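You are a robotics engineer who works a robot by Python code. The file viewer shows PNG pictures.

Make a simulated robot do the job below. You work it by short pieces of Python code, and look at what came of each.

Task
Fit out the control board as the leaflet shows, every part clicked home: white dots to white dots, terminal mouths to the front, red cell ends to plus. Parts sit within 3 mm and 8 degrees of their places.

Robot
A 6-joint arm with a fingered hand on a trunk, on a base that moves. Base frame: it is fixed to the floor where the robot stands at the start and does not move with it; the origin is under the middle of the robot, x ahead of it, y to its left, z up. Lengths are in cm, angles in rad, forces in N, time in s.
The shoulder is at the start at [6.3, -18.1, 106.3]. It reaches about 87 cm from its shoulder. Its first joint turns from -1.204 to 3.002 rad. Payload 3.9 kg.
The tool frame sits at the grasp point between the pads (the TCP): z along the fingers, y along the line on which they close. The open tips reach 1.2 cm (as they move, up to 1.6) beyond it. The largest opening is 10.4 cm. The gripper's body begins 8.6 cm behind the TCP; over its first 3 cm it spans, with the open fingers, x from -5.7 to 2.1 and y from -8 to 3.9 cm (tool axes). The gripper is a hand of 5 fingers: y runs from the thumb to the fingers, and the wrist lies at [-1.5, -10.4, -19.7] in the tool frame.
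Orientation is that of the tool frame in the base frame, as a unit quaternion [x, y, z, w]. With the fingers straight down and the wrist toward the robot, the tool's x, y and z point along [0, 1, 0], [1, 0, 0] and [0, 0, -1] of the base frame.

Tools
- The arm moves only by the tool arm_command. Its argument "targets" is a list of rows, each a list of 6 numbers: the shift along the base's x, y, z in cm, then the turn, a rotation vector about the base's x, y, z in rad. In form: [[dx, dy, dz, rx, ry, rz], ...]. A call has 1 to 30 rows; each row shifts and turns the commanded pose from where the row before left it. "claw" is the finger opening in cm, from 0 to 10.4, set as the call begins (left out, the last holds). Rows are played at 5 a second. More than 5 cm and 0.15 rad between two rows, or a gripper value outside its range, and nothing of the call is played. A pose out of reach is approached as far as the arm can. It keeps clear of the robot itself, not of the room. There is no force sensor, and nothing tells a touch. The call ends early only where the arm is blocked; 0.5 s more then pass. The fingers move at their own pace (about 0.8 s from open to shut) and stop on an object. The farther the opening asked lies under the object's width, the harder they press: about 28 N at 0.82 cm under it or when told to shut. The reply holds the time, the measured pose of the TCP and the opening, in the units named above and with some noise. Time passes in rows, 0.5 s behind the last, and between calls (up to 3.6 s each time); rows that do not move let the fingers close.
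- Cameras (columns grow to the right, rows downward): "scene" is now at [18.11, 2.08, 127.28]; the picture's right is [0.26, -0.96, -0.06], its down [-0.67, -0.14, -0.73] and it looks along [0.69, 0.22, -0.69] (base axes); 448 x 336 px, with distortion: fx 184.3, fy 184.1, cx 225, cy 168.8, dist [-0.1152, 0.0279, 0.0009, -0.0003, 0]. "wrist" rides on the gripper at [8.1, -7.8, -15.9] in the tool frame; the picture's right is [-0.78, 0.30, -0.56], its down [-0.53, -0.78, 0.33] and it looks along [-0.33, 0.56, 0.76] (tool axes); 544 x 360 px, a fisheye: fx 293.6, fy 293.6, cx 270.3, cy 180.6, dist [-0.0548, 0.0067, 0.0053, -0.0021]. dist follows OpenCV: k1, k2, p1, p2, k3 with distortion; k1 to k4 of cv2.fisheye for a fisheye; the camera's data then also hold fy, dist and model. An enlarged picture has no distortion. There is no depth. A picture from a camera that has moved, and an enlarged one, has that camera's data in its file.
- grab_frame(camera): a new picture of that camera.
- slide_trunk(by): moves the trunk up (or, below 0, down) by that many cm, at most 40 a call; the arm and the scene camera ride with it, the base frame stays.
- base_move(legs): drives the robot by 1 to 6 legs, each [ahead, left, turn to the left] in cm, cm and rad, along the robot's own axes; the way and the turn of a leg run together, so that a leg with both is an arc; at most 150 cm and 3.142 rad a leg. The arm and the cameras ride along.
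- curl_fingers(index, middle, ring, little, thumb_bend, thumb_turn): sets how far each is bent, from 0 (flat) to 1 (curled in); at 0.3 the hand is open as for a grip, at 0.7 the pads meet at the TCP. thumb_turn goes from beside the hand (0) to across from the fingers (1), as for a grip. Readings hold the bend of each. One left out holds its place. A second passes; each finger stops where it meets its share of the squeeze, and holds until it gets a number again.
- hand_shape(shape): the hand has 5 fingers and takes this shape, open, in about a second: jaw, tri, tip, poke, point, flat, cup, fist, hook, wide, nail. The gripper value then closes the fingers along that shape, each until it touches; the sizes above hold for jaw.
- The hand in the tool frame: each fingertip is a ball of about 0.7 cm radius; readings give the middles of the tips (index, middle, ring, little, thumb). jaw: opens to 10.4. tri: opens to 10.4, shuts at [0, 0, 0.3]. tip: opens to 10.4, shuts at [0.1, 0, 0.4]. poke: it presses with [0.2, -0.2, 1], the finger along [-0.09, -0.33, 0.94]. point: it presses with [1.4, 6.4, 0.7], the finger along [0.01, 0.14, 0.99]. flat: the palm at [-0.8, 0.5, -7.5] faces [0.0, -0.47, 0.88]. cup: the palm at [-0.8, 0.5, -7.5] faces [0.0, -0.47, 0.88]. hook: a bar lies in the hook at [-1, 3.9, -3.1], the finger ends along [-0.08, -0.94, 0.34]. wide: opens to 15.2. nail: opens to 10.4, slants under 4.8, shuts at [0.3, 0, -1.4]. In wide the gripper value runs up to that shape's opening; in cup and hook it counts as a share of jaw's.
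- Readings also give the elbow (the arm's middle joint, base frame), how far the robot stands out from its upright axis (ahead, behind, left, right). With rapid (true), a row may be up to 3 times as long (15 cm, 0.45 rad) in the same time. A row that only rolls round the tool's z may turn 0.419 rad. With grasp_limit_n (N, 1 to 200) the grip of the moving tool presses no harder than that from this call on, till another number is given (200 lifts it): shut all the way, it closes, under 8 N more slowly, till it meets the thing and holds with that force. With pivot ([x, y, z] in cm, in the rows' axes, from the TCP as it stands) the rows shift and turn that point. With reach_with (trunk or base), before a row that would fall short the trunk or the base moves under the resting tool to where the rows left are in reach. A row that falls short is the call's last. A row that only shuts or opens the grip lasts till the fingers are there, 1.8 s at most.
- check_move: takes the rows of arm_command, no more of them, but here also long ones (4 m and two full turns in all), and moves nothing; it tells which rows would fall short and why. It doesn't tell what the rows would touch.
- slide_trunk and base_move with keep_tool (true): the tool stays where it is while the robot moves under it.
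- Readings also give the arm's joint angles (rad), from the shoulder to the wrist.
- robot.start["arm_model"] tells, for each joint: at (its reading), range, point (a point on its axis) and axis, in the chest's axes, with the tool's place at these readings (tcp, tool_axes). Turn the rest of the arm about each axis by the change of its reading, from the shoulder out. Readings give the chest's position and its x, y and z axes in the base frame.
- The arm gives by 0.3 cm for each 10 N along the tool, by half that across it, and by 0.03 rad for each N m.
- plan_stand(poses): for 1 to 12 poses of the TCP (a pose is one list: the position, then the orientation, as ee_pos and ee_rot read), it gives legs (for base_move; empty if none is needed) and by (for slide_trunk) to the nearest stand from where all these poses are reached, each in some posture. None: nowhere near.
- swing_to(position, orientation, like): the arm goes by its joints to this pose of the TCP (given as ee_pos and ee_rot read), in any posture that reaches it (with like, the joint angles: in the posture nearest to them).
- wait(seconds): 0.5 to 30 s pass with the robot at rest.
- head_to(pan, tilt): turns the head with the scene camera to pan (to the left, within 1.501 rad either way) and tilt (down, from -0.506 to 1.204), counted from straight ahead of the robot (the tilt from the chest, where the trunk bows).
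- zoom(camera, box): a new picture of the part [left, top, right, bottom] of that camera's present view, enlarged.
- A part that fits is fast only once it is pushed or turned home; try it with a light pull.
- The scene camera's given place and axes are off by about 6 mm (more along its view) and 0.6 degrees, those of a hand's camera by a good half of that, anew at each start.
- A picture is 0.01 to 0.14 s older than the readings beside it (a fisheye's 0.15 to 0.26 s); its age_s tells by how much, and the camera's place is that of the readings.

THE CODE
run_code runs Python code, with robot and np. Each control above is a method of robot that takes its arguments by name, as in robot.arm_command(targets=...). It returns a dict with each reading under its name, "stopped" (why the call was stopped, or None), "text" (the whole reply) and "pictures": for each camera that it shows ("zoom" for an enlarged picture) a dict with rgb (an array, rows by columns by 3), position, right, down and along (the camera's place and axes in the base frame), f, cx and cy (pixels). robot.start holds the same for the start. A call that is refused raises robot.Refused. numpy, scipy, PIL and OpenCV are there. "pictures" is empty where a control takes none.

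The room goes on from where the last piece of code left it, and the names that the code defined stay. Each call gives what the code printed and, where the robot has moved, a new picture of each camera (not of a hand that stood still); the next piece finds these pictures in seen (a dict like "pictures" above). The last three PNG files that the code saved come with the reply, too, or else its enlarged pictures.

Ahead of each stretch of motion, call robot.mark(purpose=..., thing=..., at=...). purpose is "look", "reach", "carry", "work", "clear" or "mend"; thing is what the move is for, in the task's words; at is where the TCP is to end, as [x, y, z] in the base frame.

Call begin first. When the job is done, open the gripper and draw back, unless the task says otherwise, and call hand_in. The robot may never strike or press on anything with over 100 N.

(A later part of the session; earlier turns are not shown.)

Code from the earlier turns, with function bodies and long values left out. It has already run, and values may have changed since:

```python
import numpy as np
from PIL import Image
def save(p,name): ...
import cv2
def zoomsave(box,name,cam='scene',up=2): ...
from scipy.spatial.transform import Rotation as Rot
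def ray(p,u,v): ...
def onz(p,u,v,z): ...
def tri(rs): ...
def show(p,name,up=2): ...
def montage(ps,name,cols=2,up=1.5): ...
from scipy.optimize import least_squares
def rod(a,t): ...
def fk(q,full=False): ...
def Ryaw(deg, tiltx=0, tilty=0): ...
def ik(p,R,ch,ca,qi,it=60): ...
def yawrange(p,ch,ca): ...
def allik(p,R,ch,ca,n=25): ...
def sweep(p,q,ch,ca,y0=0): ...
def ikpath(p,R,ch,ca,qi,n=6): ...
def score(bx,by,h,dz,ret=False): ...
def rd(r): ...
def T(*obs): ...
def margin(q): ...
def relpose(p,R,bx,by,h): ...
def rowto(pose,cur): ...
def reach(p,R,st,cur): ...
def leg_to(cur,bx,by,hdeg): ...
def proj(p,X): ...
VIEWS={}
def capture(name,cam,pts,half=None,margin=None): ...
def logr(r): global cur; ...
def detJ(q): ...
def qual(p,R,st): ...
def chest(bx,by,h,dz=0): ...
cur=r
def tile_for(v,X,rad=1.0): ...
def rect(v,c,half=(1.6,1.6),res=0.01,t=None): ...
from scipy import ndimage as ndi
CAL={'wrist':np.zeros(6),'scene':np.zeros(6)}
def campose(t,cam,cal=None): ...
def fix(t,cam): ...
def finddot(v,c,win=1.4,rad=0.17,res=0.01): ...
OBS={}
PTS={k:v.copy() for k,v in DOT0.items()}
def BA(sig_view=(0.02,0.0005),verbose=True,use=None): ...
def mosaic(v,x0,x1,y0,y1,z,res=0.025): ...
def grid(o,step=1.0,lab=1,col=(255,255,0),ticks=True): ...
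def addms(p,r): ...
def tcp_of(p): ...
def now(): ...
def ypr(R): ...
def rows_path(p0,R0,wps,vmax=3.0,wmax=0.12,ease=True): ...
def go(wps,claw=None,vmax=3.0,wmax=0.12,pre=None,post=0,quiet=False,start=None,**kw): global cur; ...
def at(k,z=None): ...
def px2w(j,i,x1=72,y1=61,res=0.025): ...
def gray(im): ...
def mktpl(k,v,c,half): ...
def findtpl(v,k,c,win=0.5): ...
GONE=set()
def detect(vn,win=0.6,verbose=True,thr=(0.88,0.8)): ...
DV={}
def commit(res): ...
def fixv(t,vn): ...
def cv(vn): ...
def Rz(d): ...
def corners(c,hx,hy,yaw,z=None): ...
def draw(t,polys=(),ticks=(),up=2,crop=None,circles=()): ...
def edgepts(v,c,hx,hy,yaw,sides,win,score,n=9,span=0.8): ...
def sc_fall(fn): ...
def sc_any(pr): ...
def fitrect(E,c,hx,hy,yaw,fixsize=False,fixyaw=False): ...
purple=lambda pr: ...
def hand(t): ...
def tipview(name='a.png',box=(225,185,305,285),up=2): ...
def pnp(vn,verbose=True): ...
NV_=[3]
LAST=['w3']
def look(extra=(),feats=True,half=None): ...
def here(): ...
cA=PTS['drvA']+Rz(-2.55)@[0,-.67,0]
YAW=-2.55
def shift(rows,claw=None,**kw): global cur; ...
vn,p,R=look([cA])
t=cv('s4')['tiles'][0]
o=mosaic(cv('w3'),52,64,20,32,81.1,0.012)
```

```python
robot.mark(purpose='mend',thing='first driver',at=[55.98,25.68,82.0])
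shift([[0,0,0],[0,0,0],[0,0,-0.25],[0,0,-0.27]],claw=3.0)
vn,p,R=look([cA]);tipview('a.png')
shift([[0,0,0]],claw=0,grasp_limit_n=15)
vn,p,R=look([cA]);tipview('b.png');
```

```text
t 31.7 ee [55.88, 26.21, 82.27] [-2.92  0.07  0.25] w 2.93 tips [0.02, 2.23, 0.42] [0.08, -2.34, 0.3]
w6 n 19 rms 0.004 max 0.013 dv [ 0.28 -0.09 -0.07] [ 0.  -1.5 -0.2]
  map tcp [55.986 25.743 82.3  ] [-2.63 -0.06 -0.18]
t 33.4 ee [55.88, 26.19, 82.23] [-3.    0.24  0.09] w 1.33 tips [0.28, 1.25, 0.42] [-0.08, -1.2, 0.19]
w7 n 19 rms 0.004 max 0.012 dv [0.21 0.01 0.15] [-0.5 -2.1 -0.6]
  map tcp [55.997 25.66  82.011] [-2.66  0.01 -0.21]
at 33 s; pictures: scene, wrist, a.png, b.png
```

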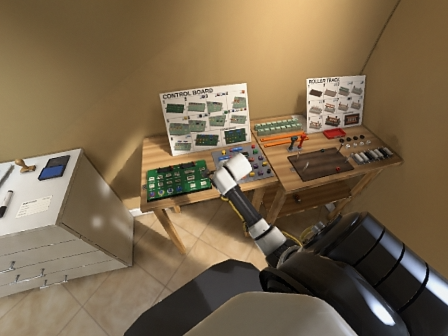

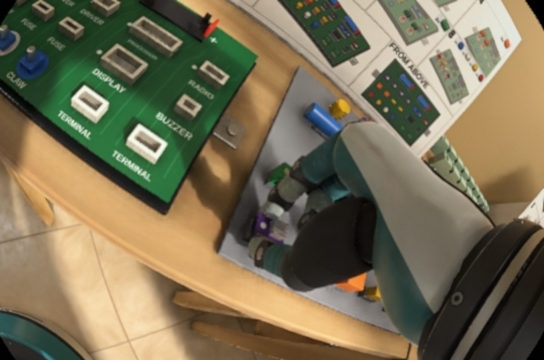

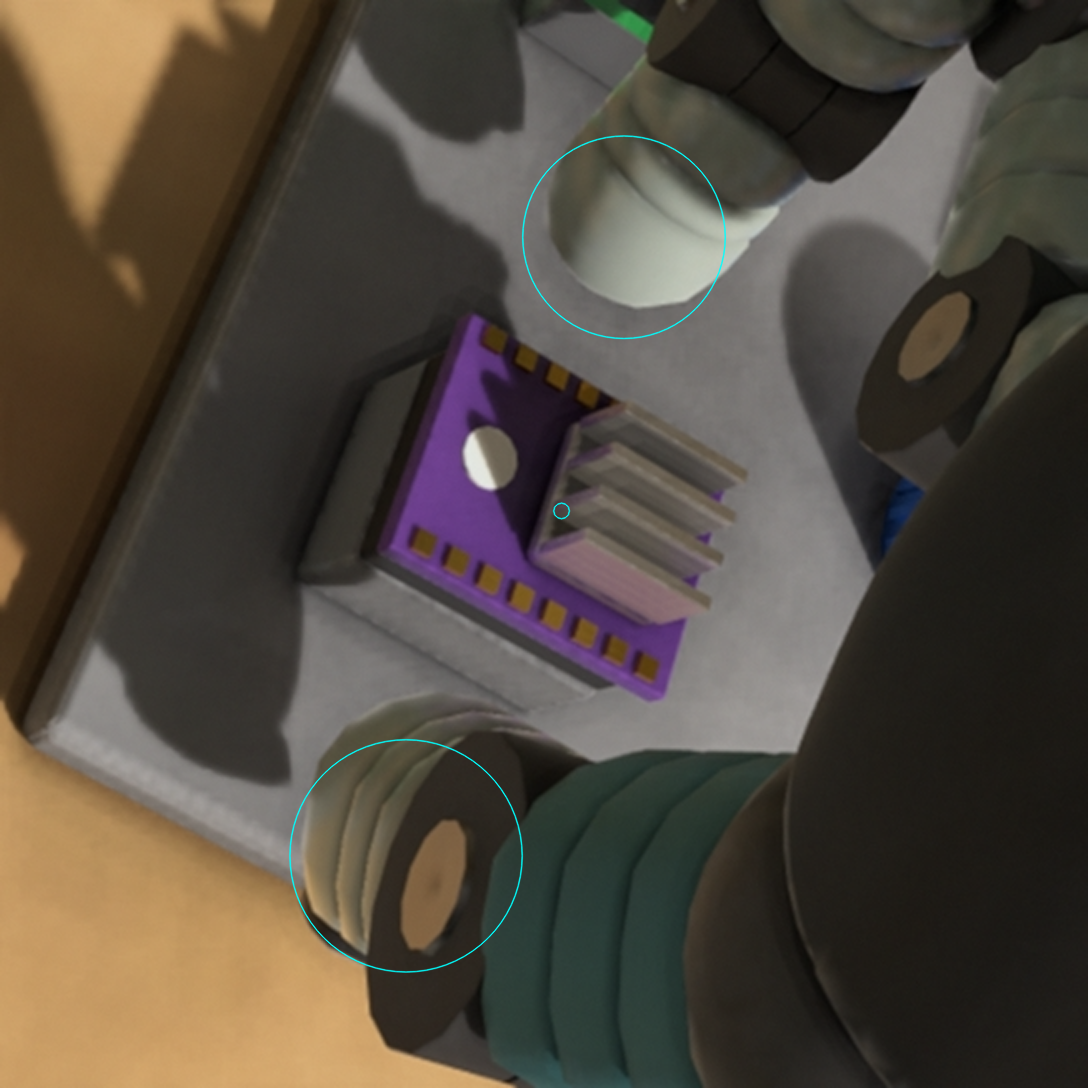

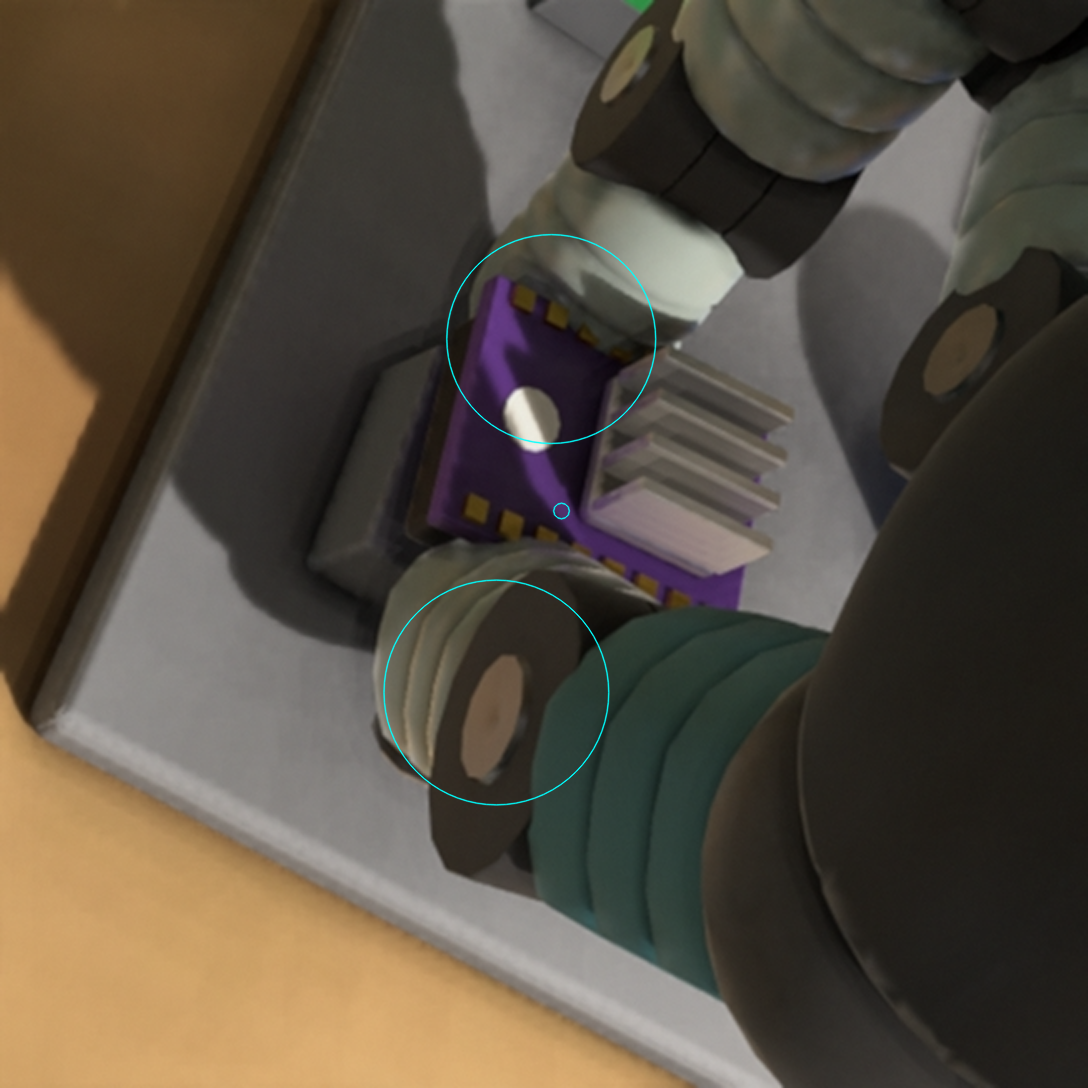

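```python
def seg(a,b,n=None,m=0.12):
    a=np.array(a,float);b=np.array(b,float);n=n or 6
    s=np.linspace(m,1-m,n) if n>1 else np.array([.5]);d=(b-a)/(np.linalg.norm(b-a)+1e-9)
    return [np.r_[a+(b-a)*k,d] for k in s]
def rectm(cx,cy,z,hx,hy,n=6,sides=(0,1,2,3),m=0.12):
    c=[(cx+hx,cy+hy,z),(cx+hx,cy-hy,z),(cx-hx,cy-hy,z),(cx-hx,cy+hy,z)];o=[]
    for s in sides:o+=seg(c[s],c[(s+1)%4],n,m)
    return o
def circm(cx,cy,z,r,n=12,a0=0,a1=360):
    return [np.r_[cx+r*np.cos(a),cy+r*np.sin(a),z,-np.sin(a),np.cos(a),0] for a in np.radians(np.linspace(a0,a1,n,endpoint=(a1-a0)<360))]
def logim(t):
    if '_log' not in t: t['_log']=cv2.GaussianBlur(np.log(np.asarray(t['rgb']).astype(np.float32)+25),(0,0),0.8)
    return t['_log']
def measure(t,W,D,win,mask=None):
    uv=proj(t,W);tg=proj(t,W+0.01*D)-uv;tg/=np.linalg.norm(tg,axis=1)[:,None]+1e-12;nr=np.c_[-tg[:,1],tg[:,0]]
    dep=(W-t['position'])@t['along'];wp=np.maximum(win*t['f']/dep.mean(),2.0)
    d=np.arange(-wp-3,wp+3.01,0.25);a=np.array([-1.5,0,1.5])
    U=(uv[:,None,None,:]+d[None,:,None,None]*nr[:,None,None,:]+a[None,None,:,None]*tg[:,None,None,:]).astype(np.float32)
    L=logim(t);pr=cv2.remap(L,U[...,0].reshape(len(W),-1),U[...,1].reshape(len(W),-1),cv2.INTER_CUBIC).reshape(len(W),len(d),3,3).mean(2)
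    g=np.linalg.norm(ndi.gaussian_filter1d(pr,3,axis=1,order=1),axis=2)*4
    pk=(g>=np.roll(g,1,1))&(g>=np.roll(g,-1,1))&(np.abs(d)<=wp)[None]
    sc=np.where(pk,np.sqrt(g)*np.exp(-.5*(d/(wp*0.8))**2),0);k=sc.argmax(1);gs=g[np.arange(len(W)),k]*(sc.max(1)>0)
    h,w=L.shape[:2];ok=(gs>0.02)&(uv[:,0]>4)&(uv[:,0]<w-5)&(uv[:,1]>4)&(uv[:,1]<h-5)
    if mask is not None: ok&=~mask(uv)
    return uv+d[k][:,None]*nr,nr,ok*np.minimum(1,np.sqrt(gs/0.08))
def place_model(M,pose):
    R=Rot.from_euler('zyx',pose[3:6],degrees=True).as_matrix() if False else (Rot.from_rotvec(np.radians([pose[4],pose[5],0]))*Rot.from_euler('z',pose[3],degrees=True)).as_matrix()
    M=np.array(M);return M[:,:3]@R.T+pose[:3],M[:,3:]@R.T
def fitm(model,par,pose,tiles,free=(),sp=(.3,.3,.3,5,1e-3,1e-3),wins=(0.12,0.08,0.05,0.03,0.025),masks=None,spar=0.1,verbose=True):
    """pose: x,y,z,yaw,tilt about x,tilt about y (deg)"""
    par=dict(par);x0=np.r_[pose,[par[k] for k in free]];x=x0.copy();sg=np.r_[sp,[spar]*len(free)];masks=masks or [None]*len(tiles)
    def pts(x,i):
        par.update(zip(free,x[6:]));return place_model(model(par,tiles[i],x[:6]),x[:6])
    for win in wins:
        ms=[measure(t,*pts(x,i),win,masks[i]) for i,t in enumerate(tiles)]
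        def res(x):
            return np.concatenate([((proj(t,pts(x,i)[0])-m[0])*m[1]).sum(1)*m[2]/0.6 for i,(t,m) in enumerate(zip(tiles,ms))]+[(x-x0)/sg])
        nprior=len(x)
        def rob(x,s=max(1.0,win*30)):
            r=res(x);e=r[:-nprior];return np.r_[np.sign(e)*s*np.sqrt(np.log1p((e/s)**2)),r[-nprior:]]
        s=least_squares(rob,x,x_scale=np.minimum(sg,[.05,.05,.05,1,1,1]+[.05]*len(free)),max_nfev=20);x=s.x
    r=res(x)[:-len(x)];w=np.concatenate([m[2] for m in ms]);par.update(zip(free,x[6:]));sd=np.sqrt(np.diag(np.linalg.inv(s.jac.T@s.jac)))
    if verbose:print('pose',x[:3].round(3),x[3:6].round(1),'sd',sd[:3].round(3),sd[3:6].round(1),{k:round(float(par[k]),3) for k in free},'used %d/%d inl %.2f'%((w>0).sum(),len(w),(np.abs(r[w>0])<1.5).mean()))
    return x[:6],par
def drawm(t,M,pose,rad=1.8,up=3,mask=None):
    W,D=place_model(M,pose);im=draw(t,up=up);P=lambda X:((proj(t,X)+.5)*up-.5)
    mk=mask(proj(t,W)) if mask else np.zeros(len(W),bool)
    for a,b,m in zip(P(W-.035*D),P(W+.035*D),mk): cv2.line(im,tuple(np.round(a*16).astype(int)),tuple(np.round(b*16).astype(int)),(255,0,0) if m else (0,255,255),1,cv2.LINE_AA,4)
    u=P(np.array(pose[:3])-[0,0,.2])[0];h=int(rad*t['f']*up/((pose[:3]-t['position'])@t['along']))
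    im=cv2.getRectSubPix(im,(2*h,2*h),(float(round(u[0]))-.5,float(round(u[1]))-.5));return cv2.resize(im,(600,600),interpolation=cv2.INTER_AREA)
def local_cam(t,pose): return Rz(-pose[3])@(t['position']-pose[:3])
def m_drv(p,t,pose):
    c=local_cam(t,pose);sx=0 if c[0]>0 else 2;sy=3 if c[1]>0 else 1
    o=rectm(0,0,0,p['hx'],p['hy'],7,((sx+2)%4,(sy+2)%4))+rectm(0,0,-p['th'],p['hx'],p['hy'],7,(sx,sy))+circm(0,p['dy'],p['dz'],0.2,12)
    for s in(-1,1):
        for k in range(8):
            if s*c[0]<0 and k>3:continue
            o+=rectm(s*p['px'],(3.5-k)*p['pp'],p['pz'],p['ps'],p['ps'],1)
    for k in range(4): o+=rectm((k-1.5)*p['fp'],p['fy'],p['fz'],p['ft'],p['fl'],4,(0,2))+rectm((k-1.5)*p['fp'],p['fy'],p['fz'],p['ft'],p['fl'],1,((sy+2)%4,))
    return o
PD=dict(hx=.84,hy=1.08,th=.14,dy=.67,dz=0.0,px=.72,pp=.254,pz=0.,ps=.08,fp=.31,fy=-.35,fz=.65,ft=.045,fl=.5)
pose0=np.r_[cA,YAW,0,0]
ts=[tile_for(cv(v),cA,1.5) for v in('w3','w4','w6','w2','w1')]
montage([drawm(t,m_drv(PD,t,pose0),pose0) for t in ts[:2]],'a.png',2,1)
```

```text
at 33 s; pictures: a.png
```

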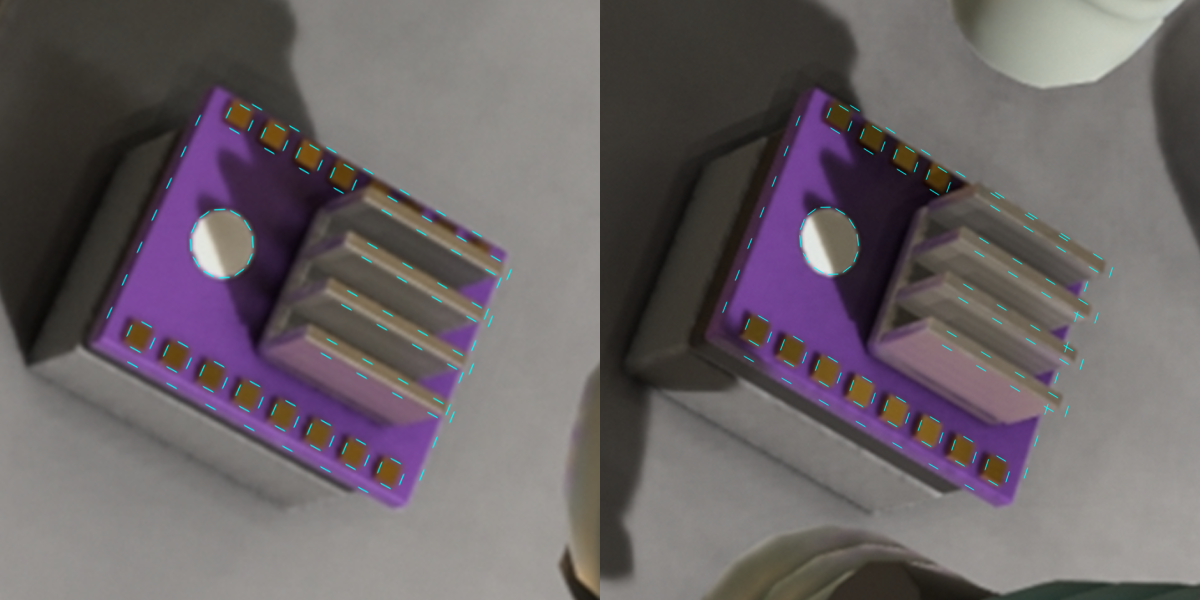

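```python
PD.update(dy=.63,hy=1.08,fy=-.33,fl=.5,pz=0.02,dz=.03)
pose0=np.r_[cA+[0,0.04,-0.02],YAW,0,0]
poseA,PD=fitm(m_drv,PD,pose0,[ts[0],ts[1],ts[3],ts[4]],free=[k for k in PD if k not in('pp',)],spar=0.04)
montage([drawm(t,m_drv(PD,t,poseA),poseA) for t in (ts[0],ts[1],ts[3],ts[4])],'a.png',2,1)
def m_sock(p,t,pose):
    c=local_cam(t,pose);sx=0 if c[0]>0 else 2;sy=3 if c[1]>0 else 1
    o=rectm(0,0,0,p['hx'],p['hy'],6)+rectm(0,0,0,p['hx']-p['w'],p['hy']-p['w'],5)+rectm(0,0,-p['h'],p['hx'],p['hy'],5,(sx,sy) if abs(c[1])>3 else (sx,))
    return o
SK={};SP={}
def sockfit(k,xy,hx,hy,vns,free=('hx','hy','w','h'),z=82.7,pic=None,sp=(.3,.3,.2,1,1e-3,1e-3),w=0.29):
    pose=np.r_[xy,z,YAW,0,0];tl=[tile_for(cv(v),pose[:3],hy+.5) for v in vns];tl=[t for t in tl if t is not None]
    print(k,end=' ');SK[k],SP[k]=fitm(m_sock,dict(hx=hx,hy=hy,w=w,h=z-81.915),pose,tl,free,sp,wins=(0.15,0.1,0.06,0.04,0.03))
    return [drawm(t,m_sock(SP[k],t,SK[k]),SK[k],hy+.8) for t in tl]
def w3xy(j,i,z=82.7):
    X=np.r_[px2w(j,i)+[0.11,0.15],81.91];o=cv('w3')['full']['position'];return (o+(X-o)*(z-o[2])/(X[2]-o[2]))[:2]
ims=sockfit('radio',w3xy(1084,261),.6,1.1,('w3','w4','w2'))+sockfit('S4',w3xy(614,239),.8,1.0,('w3','w4','w2'))
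montage(ims,'b.png',3,0.75)
```

```text
pose [56.036 25.7   82.284] [-2.7 -0.  -0. ] sd [0.001 0.001 0.008] [0.1 0.  0. ] {'hx': 0.841, 'hy': 1.088, 'th': 0.16, 'dy': 0.638, 'dz': 0.036, 'px': 0.728, 'pz': 0.057, 'ps': 0.068, 'fp': 0.3, 'fy': -0.308, 'fz': 0.718, 'ft': 0.048, 'fl': 0.498} used 490/496 inl 0.93
radio pose [65.005 34.051 82.69 ] [-2.6 -0.   0. ] sd [0.007 0.002 0.009] [0.2 0.  0. ] {'hx': 0.607, 'hy': 1.102, 'w': 0.304, 'h': 0.726} used 150/152 inl 0.98
S4 pose [65.512 45.424 82.684] [-2.4 -0.  -0. ] sd [0.008 0.006 0.01 ] [0.2 0.  0. ] {'hx': 0.755, 'hy': 1.002, 'w': 0.305, 'h': 0.73} used 162/162 inl 1.00
at 33 s; pictures: a.png, b.png
```

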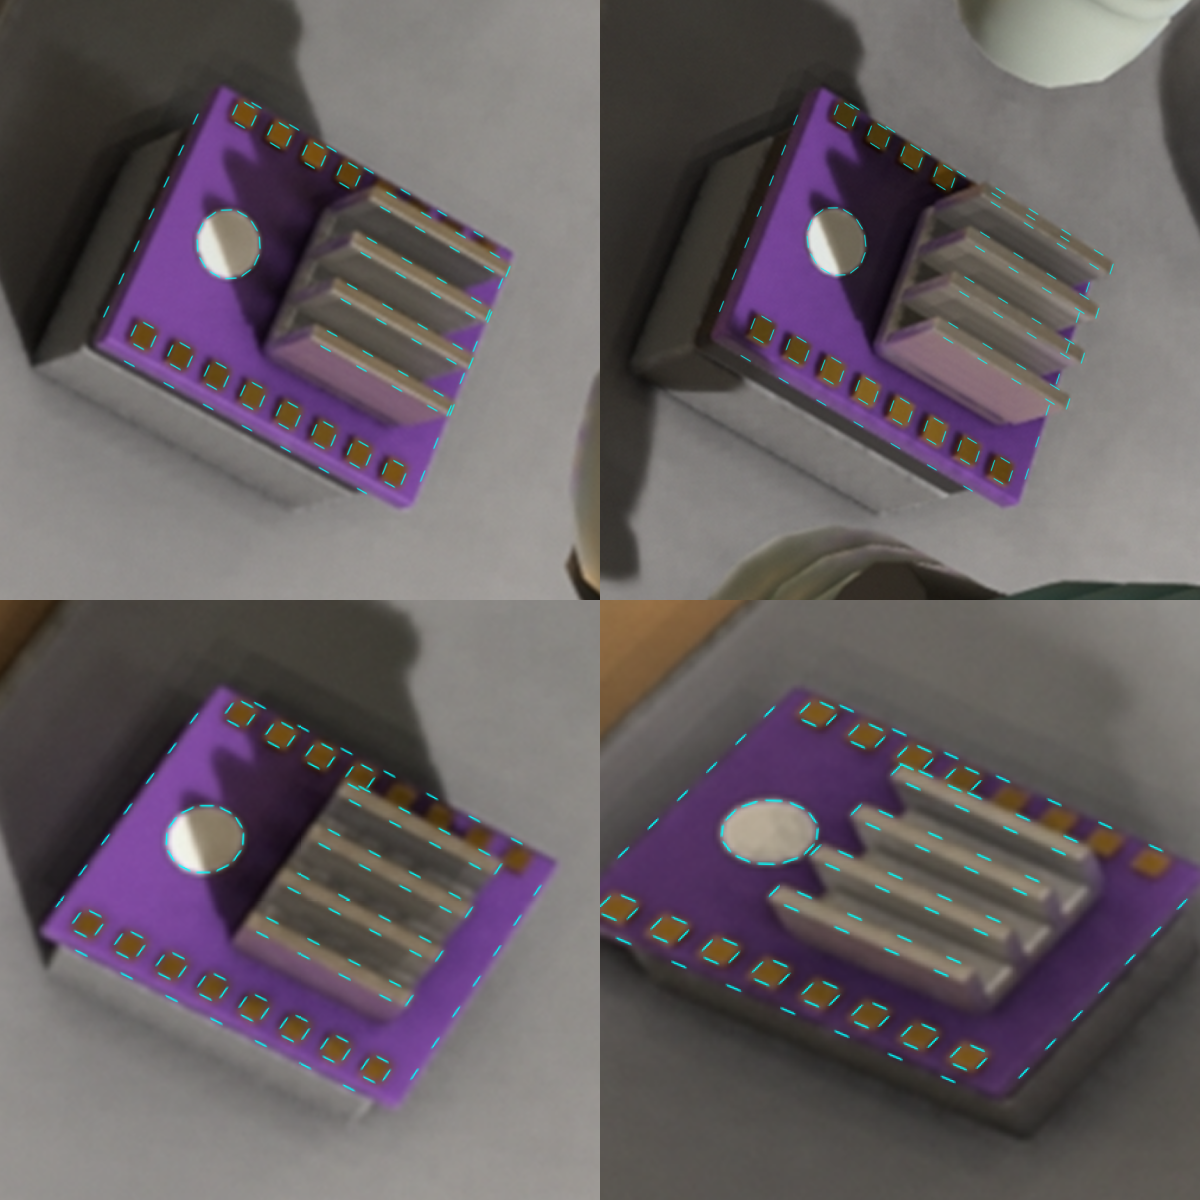

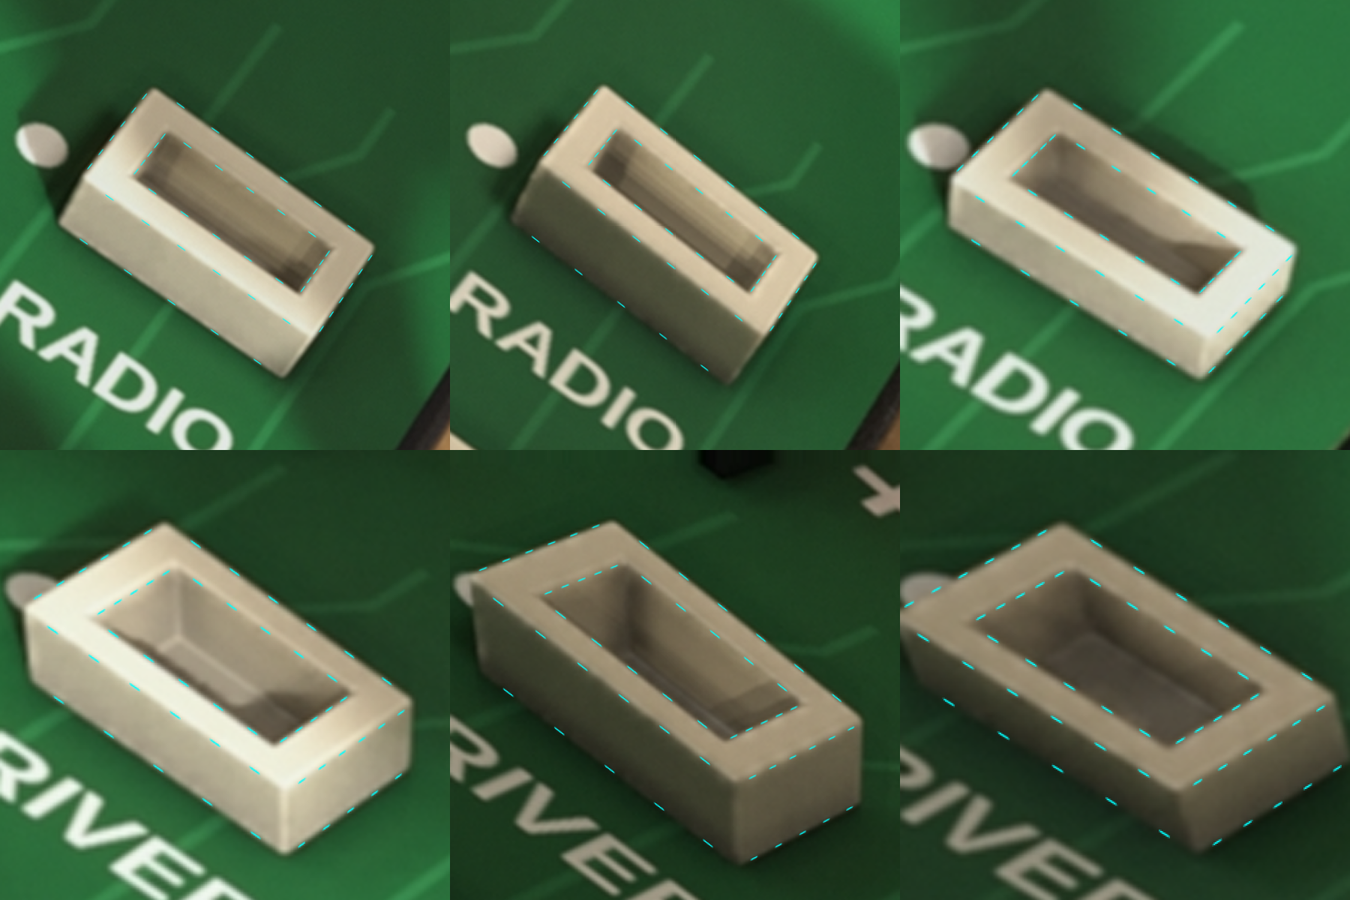

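```python
VS=('w3','w4','w5','w2')
ims=[]
for k,(j,i,hx,hy) in dict(S1=(142,217,.75,1.),S2=(300,225,.75,1.),S3=(457,232,.75,1.),S4=(614,239,.75,1.),proc=(850,246,.7,2.1),radio=(1084,261,.6,1.1),R1=(138,379,.8,.9),R2=(294,387,.8,.9),F1=(451,396,.5,1.),F2=(607,403,.5,1.),disp=(843,413,.9,1.5),buzzer=(1077,426,.55,.75),T1=(843,575,.6,1.1),T2=(1037,586,.6,1.1)).items():
    ims+=sockfit(k,w3xy(j,i),hx,hy,VS,z=82.685,sp=(.3,.3,.02,.3,1e-3,1e-3),w=.3)[:1]
montage(ims,'a.png',5,0.45)
def fingermask(t,r_thumb=1.0,r_index=0.0):
    p,R=hand(t);tips=np.array(cur['fingertips'])
    th=[(p+R@(tips[4]+np.array(o)),r) for o,r in(((0,0,-.3),.85),((0,0,-1.),.95),((0,-.1,-2),1.0),((0,-.3,-3),1.05))]
    def m(uv):
        out=np.zeros(len(uv),bool)
        for X,r in th:
            out|=np.linalg.norm(uv-proj(t,X)[0],axis=1)<r*r_thumb*t['f']/((X-t['position'])@t['along'])
        return out
    return m
t=tile_for(cv('w7'),cA,1.5);mk=fingermask(t)
pz,_=fitm(m_drv,PD,poseA+[0.1,0,0.15,0,0,0],[t],sp=(.3,.3,.3,6,6,6),wins=(0.2,0.12,0.08,0.05,0.03,0.025),masks=[mk])
Image.fromarray(drawm(t,m_drv(PD,t,pz),pz,mask=mk)).resize((1000,1000)).save('b.png')
```

```text
S1 pose [66.027 56.803 82.67 ] [-2.6 -0.   0. ] sd [0.011 0.014 0.011] [0.2 0.  0. ] {'hx': 0.776, 'hy': 1.02, 'w': 0.334, 'h': 0.727} used 214/216 inl 0.99
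S2 pose [65.835 52.987 82.701] [-2.5 -0.  -0. ] sd [0.008 0.009 0.01 ] [0.2 0.  0. ] {'hx': 0.756, 'hy': 1.006, 'w': 0.31, 'h': 0.733} used 215/216 inl 0.99
S3 pose [65.671 49.207 82.697] [-2.5 -0.   0. ] sd [0.009 0.009 0.011] [0.2 0.  0. ] {'hx': 0.759, 'hy': 1.006, 'w': 0.311, 'h': 0.729} used 215/216 inl 1.00
S4 pose [65.511 45.422 82.686] [-2.5 -0.  -0. ] sd [0.007 0.005 0.008] [0.1 0.  0. ] {'hx': 0.755, 'hy': 1.002, 'w': 0.304, 'h': 0.728} used 216/216 inl 1.00
proc pose [65.4   39.725 82.694] [-2.6 -0.   0. ] sd [0.008 0.003 0.009] [0.1 0.  0. ] {'hx': 0.658, 'hy': 2.099, 'w': 0.303, 'h': 1.036} used 197/216 inl 0.93
radio pose [65.007 34.052 82.688] [-2.6  0.   0. ] sd [0.006 0.001 0.007] [0.1 0.  0. ] {'hx': 0.608, 'hy': 1.102, 'w': 0.304, 'h': 0.723} used 198/201 inl 0.97
R1 pose [62.025 56.966 82.675] [-2.5 -0.   0. ] sd [0.009 0.015 0.012] [0.2 0.  0. ] {'hx': 0.82, 'hy': 0.916, 'w': 0.327, 'h': 0.727} used 163/216 inl 0.99
R2 pose [61.852 53.167 82.693] [-2.5 -0.  -0. ] sd [0.007 0.01  0.01 ] [0.2 0.  0. ] {'hx': 0.805, 'hy': 0.906, 'w': 0.31, 'h': 0.735} used 205/216 inl 0.98
F1 pose [61.681 49.375 82.702] [-2.5 -0.  -0. ] sd [0.007 0.009 0.011] [0.2 0.  0. ] {'hx': 0.485, 'hy': 1.024, 'w': 0.308, 'h': 0.731} used 212/216 inl 0.99
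F2 pose [61.511 45.586 82.705] [-2.6  0.   0. ] sd [0.007 0.007 0.012] [0.2 0.  0. ] {'hx': 0.489, 'hy': 1.025, 'w': 0.315, 'h': 0.723} used 215/216 inl 1.00
disp pose [61.265 39.914 82.687] [-2.6  0.   0. ] sd [0.006 0.003 0.009] [0.1 0.  0. ] {'hx': 0.903, 'hy': 1.498, 'w': 0.3, 'h': 0.733} used 214/216 inl 0.99
buzzer pose [61.014 34.229 82.687] [-2.6 -0.   0. ] sd [0.005 0.001 0.008] [0.2 0.  0. ] {'hx': 0.555, 'hy': 0.753, 'w': 0.301, 'h': 0.717} used 198/201 inl 0.95
T1 pose [57.411 39.777 82.686] [-2.6 -0.  -0. ] sd [0.006 0.004 0.012] [0.2 0.  0. ] {'hx': 0.501, 'hy': 1.105, 'w': 0.309, 'h': 0.675} used 194/216 inl 0.89
T2 pose [57.058 35.2   82.677] [-2.5  0.  -0. ] sd [0.004 0.002 0.009] [0.1 0.  0. ] {'hx': 0.653, 'hy': 1.104, 'w': 0.306, 'h': 0.717} used 197/201 inl 0.96
pose [56.284 25.526 82.139] [-6.6  2.9 -0.8] sd [0.035 0.036 0.065] [0.3 0.7 0.4] {} used 49/124 inl 0.67
at 33 s; pictures: a.png, b.png
```

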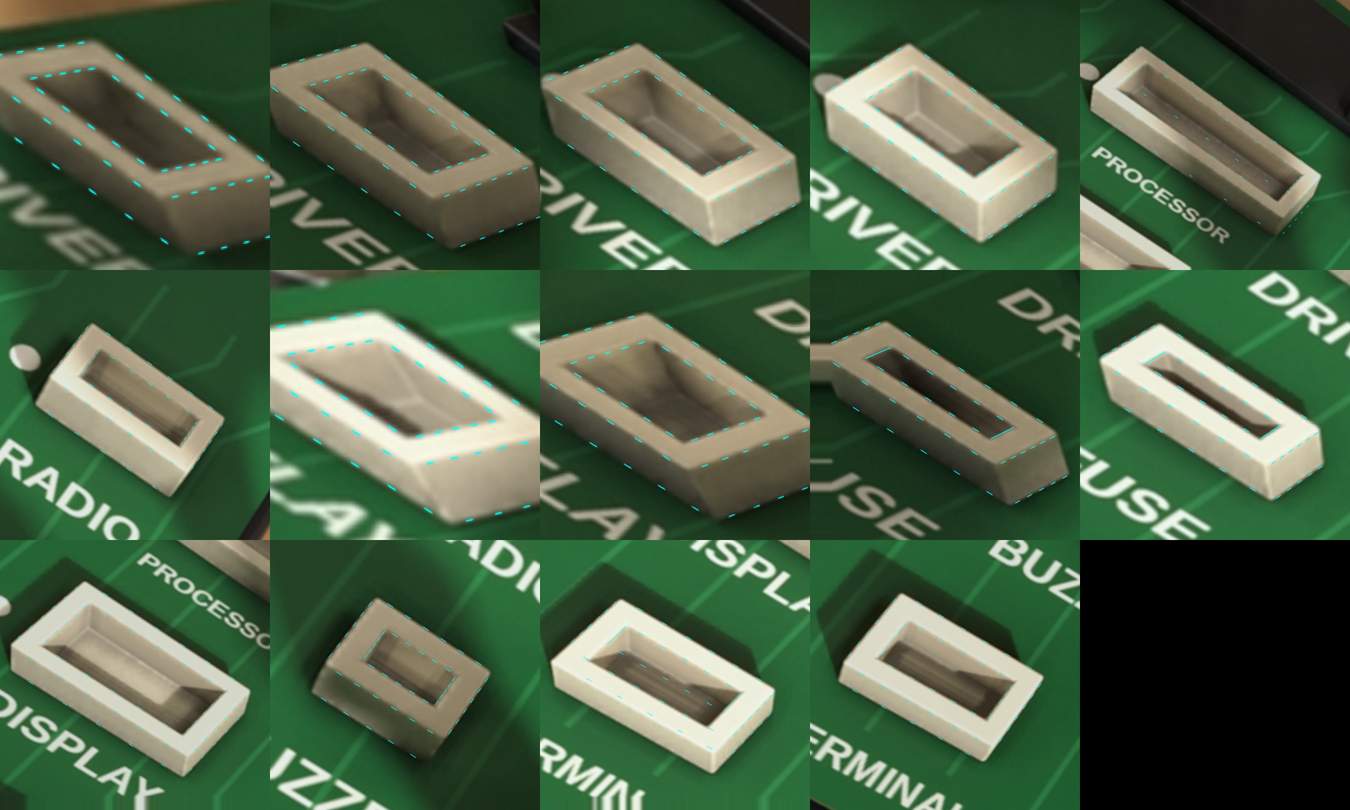

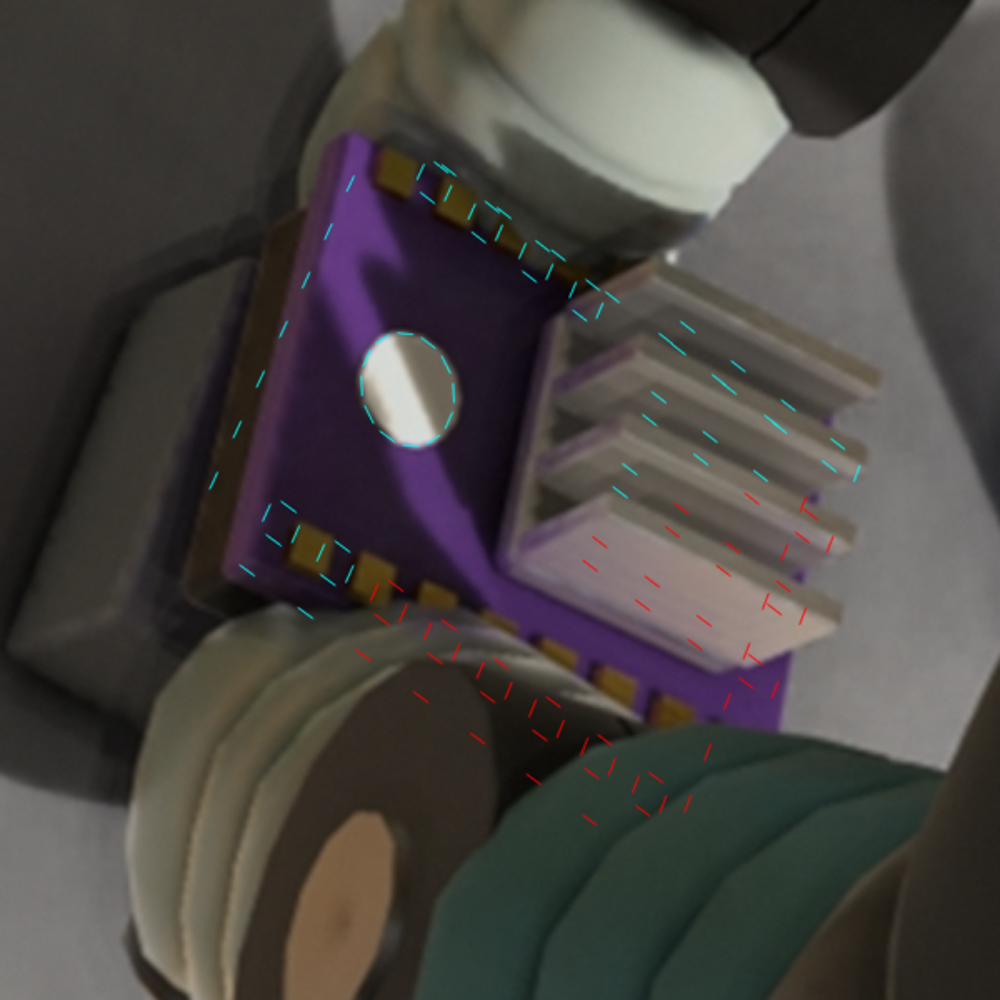

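```python
LASTMAP={}
def crop(t,X,rad=1.8,size=1000,key='a'):
    u=proj(t,np.array(X,float))[0];h=rad*t['f']/((np.array(X)-t['position'])@t['along']);s=size/(2*h)
    A=np.array([[s,0,size/2-.5-s*u[0]],[0,s,size/2-.5-s*u[1]]]);LASTMAP[key]=(t,A)
    return cv2.warpAffine(np.asarray(t['rgb']).astype(np.uint8),A,(size,size),flags=cv2.INTER_CUBIC),A
def drawm(t,M,pose,rad=1.8,size=600,mask=None,center=None,key='a',gain=1.0):
    im,A=crop(t,np.array(pose[:3])-[0,0,.2] if center is None else center,rad,size,key);P=lambda X:proj(t,X)@A[:,:2].T+A[:,2]
    if gain!=1:im=(255*(im/255.)**(1/gain)).astype(np.uint8)
    if M is not None:
        W,D=place_model(M,pose);mk=mask(proj(t,W)) if mask else np.zeros(len(W),bool)
        for a,b,m in zip(P(W-.035*D),P(W+.035*D),mk): cv2.line(im,tuple(np.round(a*16).astype(int)),tuple(np.round(b*16).astype(int)),(255,0,0) if m else (0,255,255),1,cv2.LINE_AA,4)
    return im
def seedpose(pairs,pose0,key='a',sp=(.4,.4,.4,15,15,15)):
    t,A=LASTMAP[key];L=np.array([np.r_[a,1,0,0] for a,_ in pairs],float);U=np.array([b for _,b in pairs],float)
    def res(x):return np.r_[((proj(t,place_model(L,x)[0])@A[:,:2].T+A[:,2]-U)/3).ravel(),(x-pose0)/sp]
    s=least_squares(res,pose0);print('seed',s.x.round(2),'rms px',(3*np.sqrt((s.fun[:-6]**2).mean())).round(1));return s.x
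crop(t,pz[:3]-[0,0,.2])
p_=PD
pr=[((0,p_['dy'],p_['dz']),(410,389)),((p_['px'],3.5*.254,.05),(397,173)),((-p_['px'],3.5*.254,.05),(313,549)),((-p_['px'],-2.5*.254,.05),(675,715)),((.45,-.81,.72),(878,380)),((.15,-.81,.72),(862,462)),((-.15,-.81,.72),(852,535)),((-.45,-.81,.72),(838,615)),((-.45,.19,.72),(612,500)),((.45,.19,.72),(655,268))]
pz=seedpose(pr,poseA)
def fingermask(t,k=1.0):
    p,R=hand(t);tips=np.array(cur['fingertips'])
    th=[(p+R@(tips[4]+np.array(o)),r) for o,r in(((0,0,-.3),.85),((0,-.25,-1.),.85),((0,-.8,-2),.9),((0,-1.1,-3),.95))]
    def m(uv):
        out=np.zeros(len(uv),bool)
        for X,r in th:
            out|=np.linalg.norm(uv-proj(t,X)[0],axis=1)<r*k*t['f']/((X-t['position'])@t['along'])
        return out
    return m
mk=fingermask(t)
pz,_=fitm(m_drv,PD,pz,[t],sp=(.3,.3,.3,6,6,6),wins=(0.06,0.05,0.03,0.025),masks=[mk])
Image.fromarray(drawm(t,m_drv(PD,t,pz),pz,mask=mk,size=1000,gain=1.4)).save('b.png')
```

```text
seed [56.27 25.64 82.45  3.07 -0.1   4.33] rms px 2.0
pose [56.144 25.76  82.682] [ 2.1 -1.6  4.9] sd [0.014 0.015 0.026] [0.2 0.3 0.3] {} used 100/124 inl 0.73
at 33 s; pictures: b.png
```

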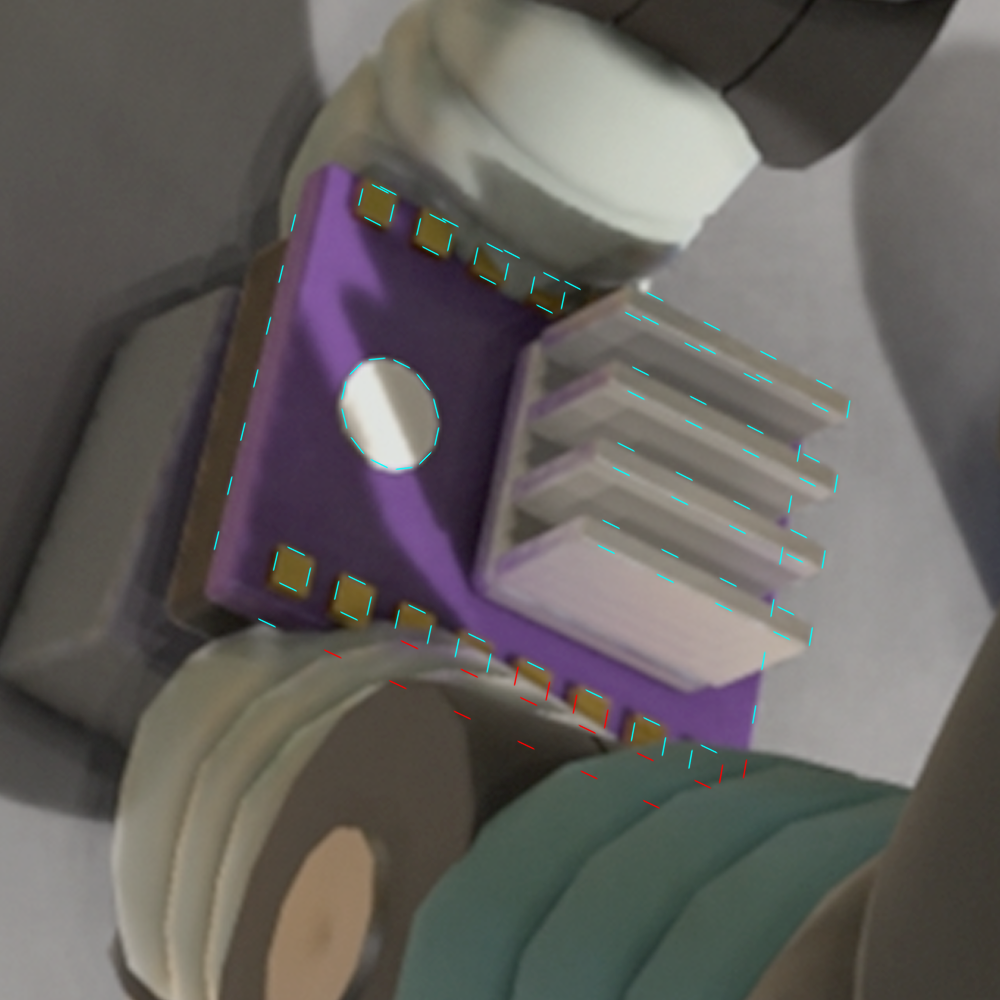

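```python
def to_now(p,R,st):
    """pose (p,R) as seen from stand st, expressed for the present stand"""
    x,y,h=cur['robot x, y, heading'];Q=Rz(np.degrees(h)-st[2])
    return Q@(np.array(p,float)-[st[0],st[1],0])+[x,y,0],Q@R
def chk(wps,st):
    p=np.array(cur['ee_pos']);R=Rot.from_quat(cur['ee_rot']).as_matrix()
    rows=rows_path(p,R,[to_now(a,b,st) for a,b in wps],vmax=12,wmax=0.6)
    t=robot.check_move(targets=rows)['text'].split('\n')[0]
    return 'ok' if 'every row' in t else t[17:130]
Y0=Ryaw(YAW)
for st in ((1.8,43.2,21),(1.8,43.2,23),(1.8,43.2,25)):
    print(st)
    for n,w in dict(S3=[((62,40,87),Y0),((65.7,49.5,86),Y0),((65.7,49.5,82),Y0)],S2=[((62,40,87),Y0),((65.8,53.3,86),Y0),((65.8,53.3,82),Y0)],S1=[((62,40,87),Ryaw(45)),((66,57.1,86),Ryaw(87.5)),((66,57.1,82),Ryaw(87.5))],
        B=[((56,20,88),Ryaw(-45)),((55.2,9.3,87),Ryaw(-92.5)),((55.2,9.3,82),Ryaw(-92.5))],C=[((58,20,88),Y0),((59.8,9.7,86),Y0),((59.8,9.7,82),Y0)],D=[((62,20,88),Y0),((64.1,5.1,86),Y0),((64.1,5.1,82),Y0)]).items():
        print('  ',n,chk(w,st))
```

```text
(1.8, 43.2, 21)
   S3 ok
   S2  row 4 (row 4: the arm would meet the robot's body; short by 1.6 cm and 0.0 rad; another posture of the arm reach
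   S1  row 5 (row 5: the arm is stretched; short by 2.3 cm and 0.0 rad; the last pose is in reach with the trunk moved 
   B ok
   C ok
   D ok
(1.8, 43.2, 23)
   S3 ok
   S2 ok
   S1  row 5 (row 5: the arm is stretched; short by 0.6 cm and 0.0 rad; the last pose is in reach with the trunk moved 
   B ok
   C ok
   D ok
(1.8, 43.2, 25)
   S3 ok
   S2 ok
   S1 ok
   B ok
   C ok
   D ok
at 33 s; pictures: scene, wrist
```

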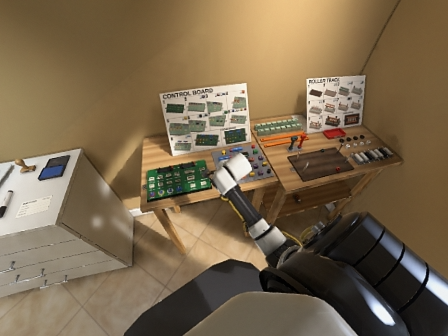

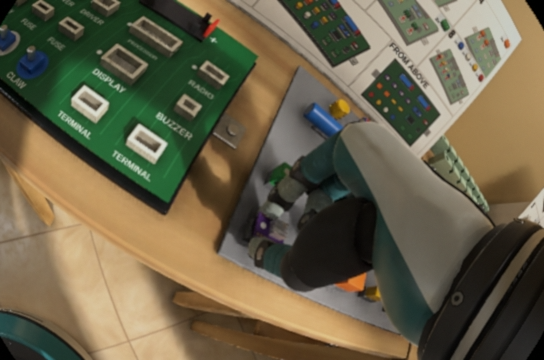

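```python
for st in ((1.8,43.2,29),(1.8,43.2,31),(1.8,43.2,33)):
    print(st,chk([((62,40,87),Y0),((66,57.1,86),Y0),((66,57.1,82),Y0)],st),chk([((62,40,87),Y0),((66,57.1,86),Ryaw(-7)),((66,57.1,82),Ryaw(-7))],st))
GONE.add('drvA')
def Rof(pose): return (Rot.from_rotvec(np.radians([pose[4],pose[5],0]))*Rot.from_euler('z',pose[3],degrees=True)).as_matrix()
def poseof(c,R):
    z=R[:,2];ax=np.cross([0,0,1],z);ang=np.arctan2(np.linalg.norm(ax),z[2]);rv=ax/(np.linalg.norm(ax)+1e-12)*ang
    Y=Rot.from_rotvec(rv).inv().as_matrix()@R;return np.r_[c,np.degrees(np.arctan2(Y[1,0],Y[0,0])),np.degrees(rv[:2])]
def inhand(pose,h): p,R=h;return R.T@(pose[:3]-p),R.T@Rof(pose)
def carried(ih,h): p,R=h;return poseof(p+R@ih[0],R@ih[1])
IH=inhand(pz,hand(t));print(IH[0])
robot.mark(purpose='carry',thing='first driver',at=[66.0,56.8,82.7])
shift([[0,0,.5],[0,0,1.2],[0,0,2.0],[0,0,0],[0,0,0]])
vn,p,R=look([pz[:3]+[0,0,3.7],cA])
def track(model,par,vn,ih,wins=(0.08,0.05,0.03,0.025),sp=(.15,.15,.15,4,4,4),name='a.png',rad=1.8,gain=1.3,k=1.0):
    h=hand(cv(vn)['full']);p0=carried(ih,h);t=tile_for(cv(vn),p0[:3],rad);mk=fingermask(t,k)
    pz,_=fitm(model,par,p0,[t],sp=sp,wins=wins,masks=[mk]);ih2=inhand(pz,h)
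    print('  in hand',ih2[0].round(3),'moved',(ih2[0]-ih[0]).round(3),np.degrees(Rot.from_matrix(ih2[1]@ih[1].T).as_rotvec()).round(1))
    if name:Image.fromarray(drawm(t,model(par,t,pz),pz,rad,mask=mk,size=900,gain=gain)).save(name)
    return pz,ih2
pz,IH2=track(m_drv,PD,vn,IH)
Image.fromarray(drawm(tile_for(cv(vn),cA-[0,0,.6]),None,np.r_[cA-[0,0,.4],0,0,0],key='b')).save('b.png')
```

```text
(1.8, 43.2, 29) ok ok
(1.8, 43.2, 31) ok ok
(1.8, 43.2, 33) ok ok
[ 0.10421432  0.14276395 -0.67168127]
t 34.6 ee [55.84, 26.19, 85.86] [-2.92  0.08  0.08] w 1.3 tips [0.18, 1.19, 0.29] [0.01, -1.1, 0.2]
w8 n 20 rms 0.003 max 0.007 dv [0.13 0.15 0.13] [ 1.  -1.1  1.9]
  map tcp [55.959 25.796 85.79 ] [-2.65 -0.06 -0.25]
pose [56.207 25.828 86.305] [ 2.8 -3.2  2.5] sd [0.029 0.03  0.054] [0.2 0.4 0.3] {} used 61/124 inl 0.64
  in hand [ 0.041  0.247 -0.514] moved [-0.063  0.104  0.158] [-2.4 -1.4 -0.8]
at 35 s; pictures: scene, wrist, a.png, b.png
```

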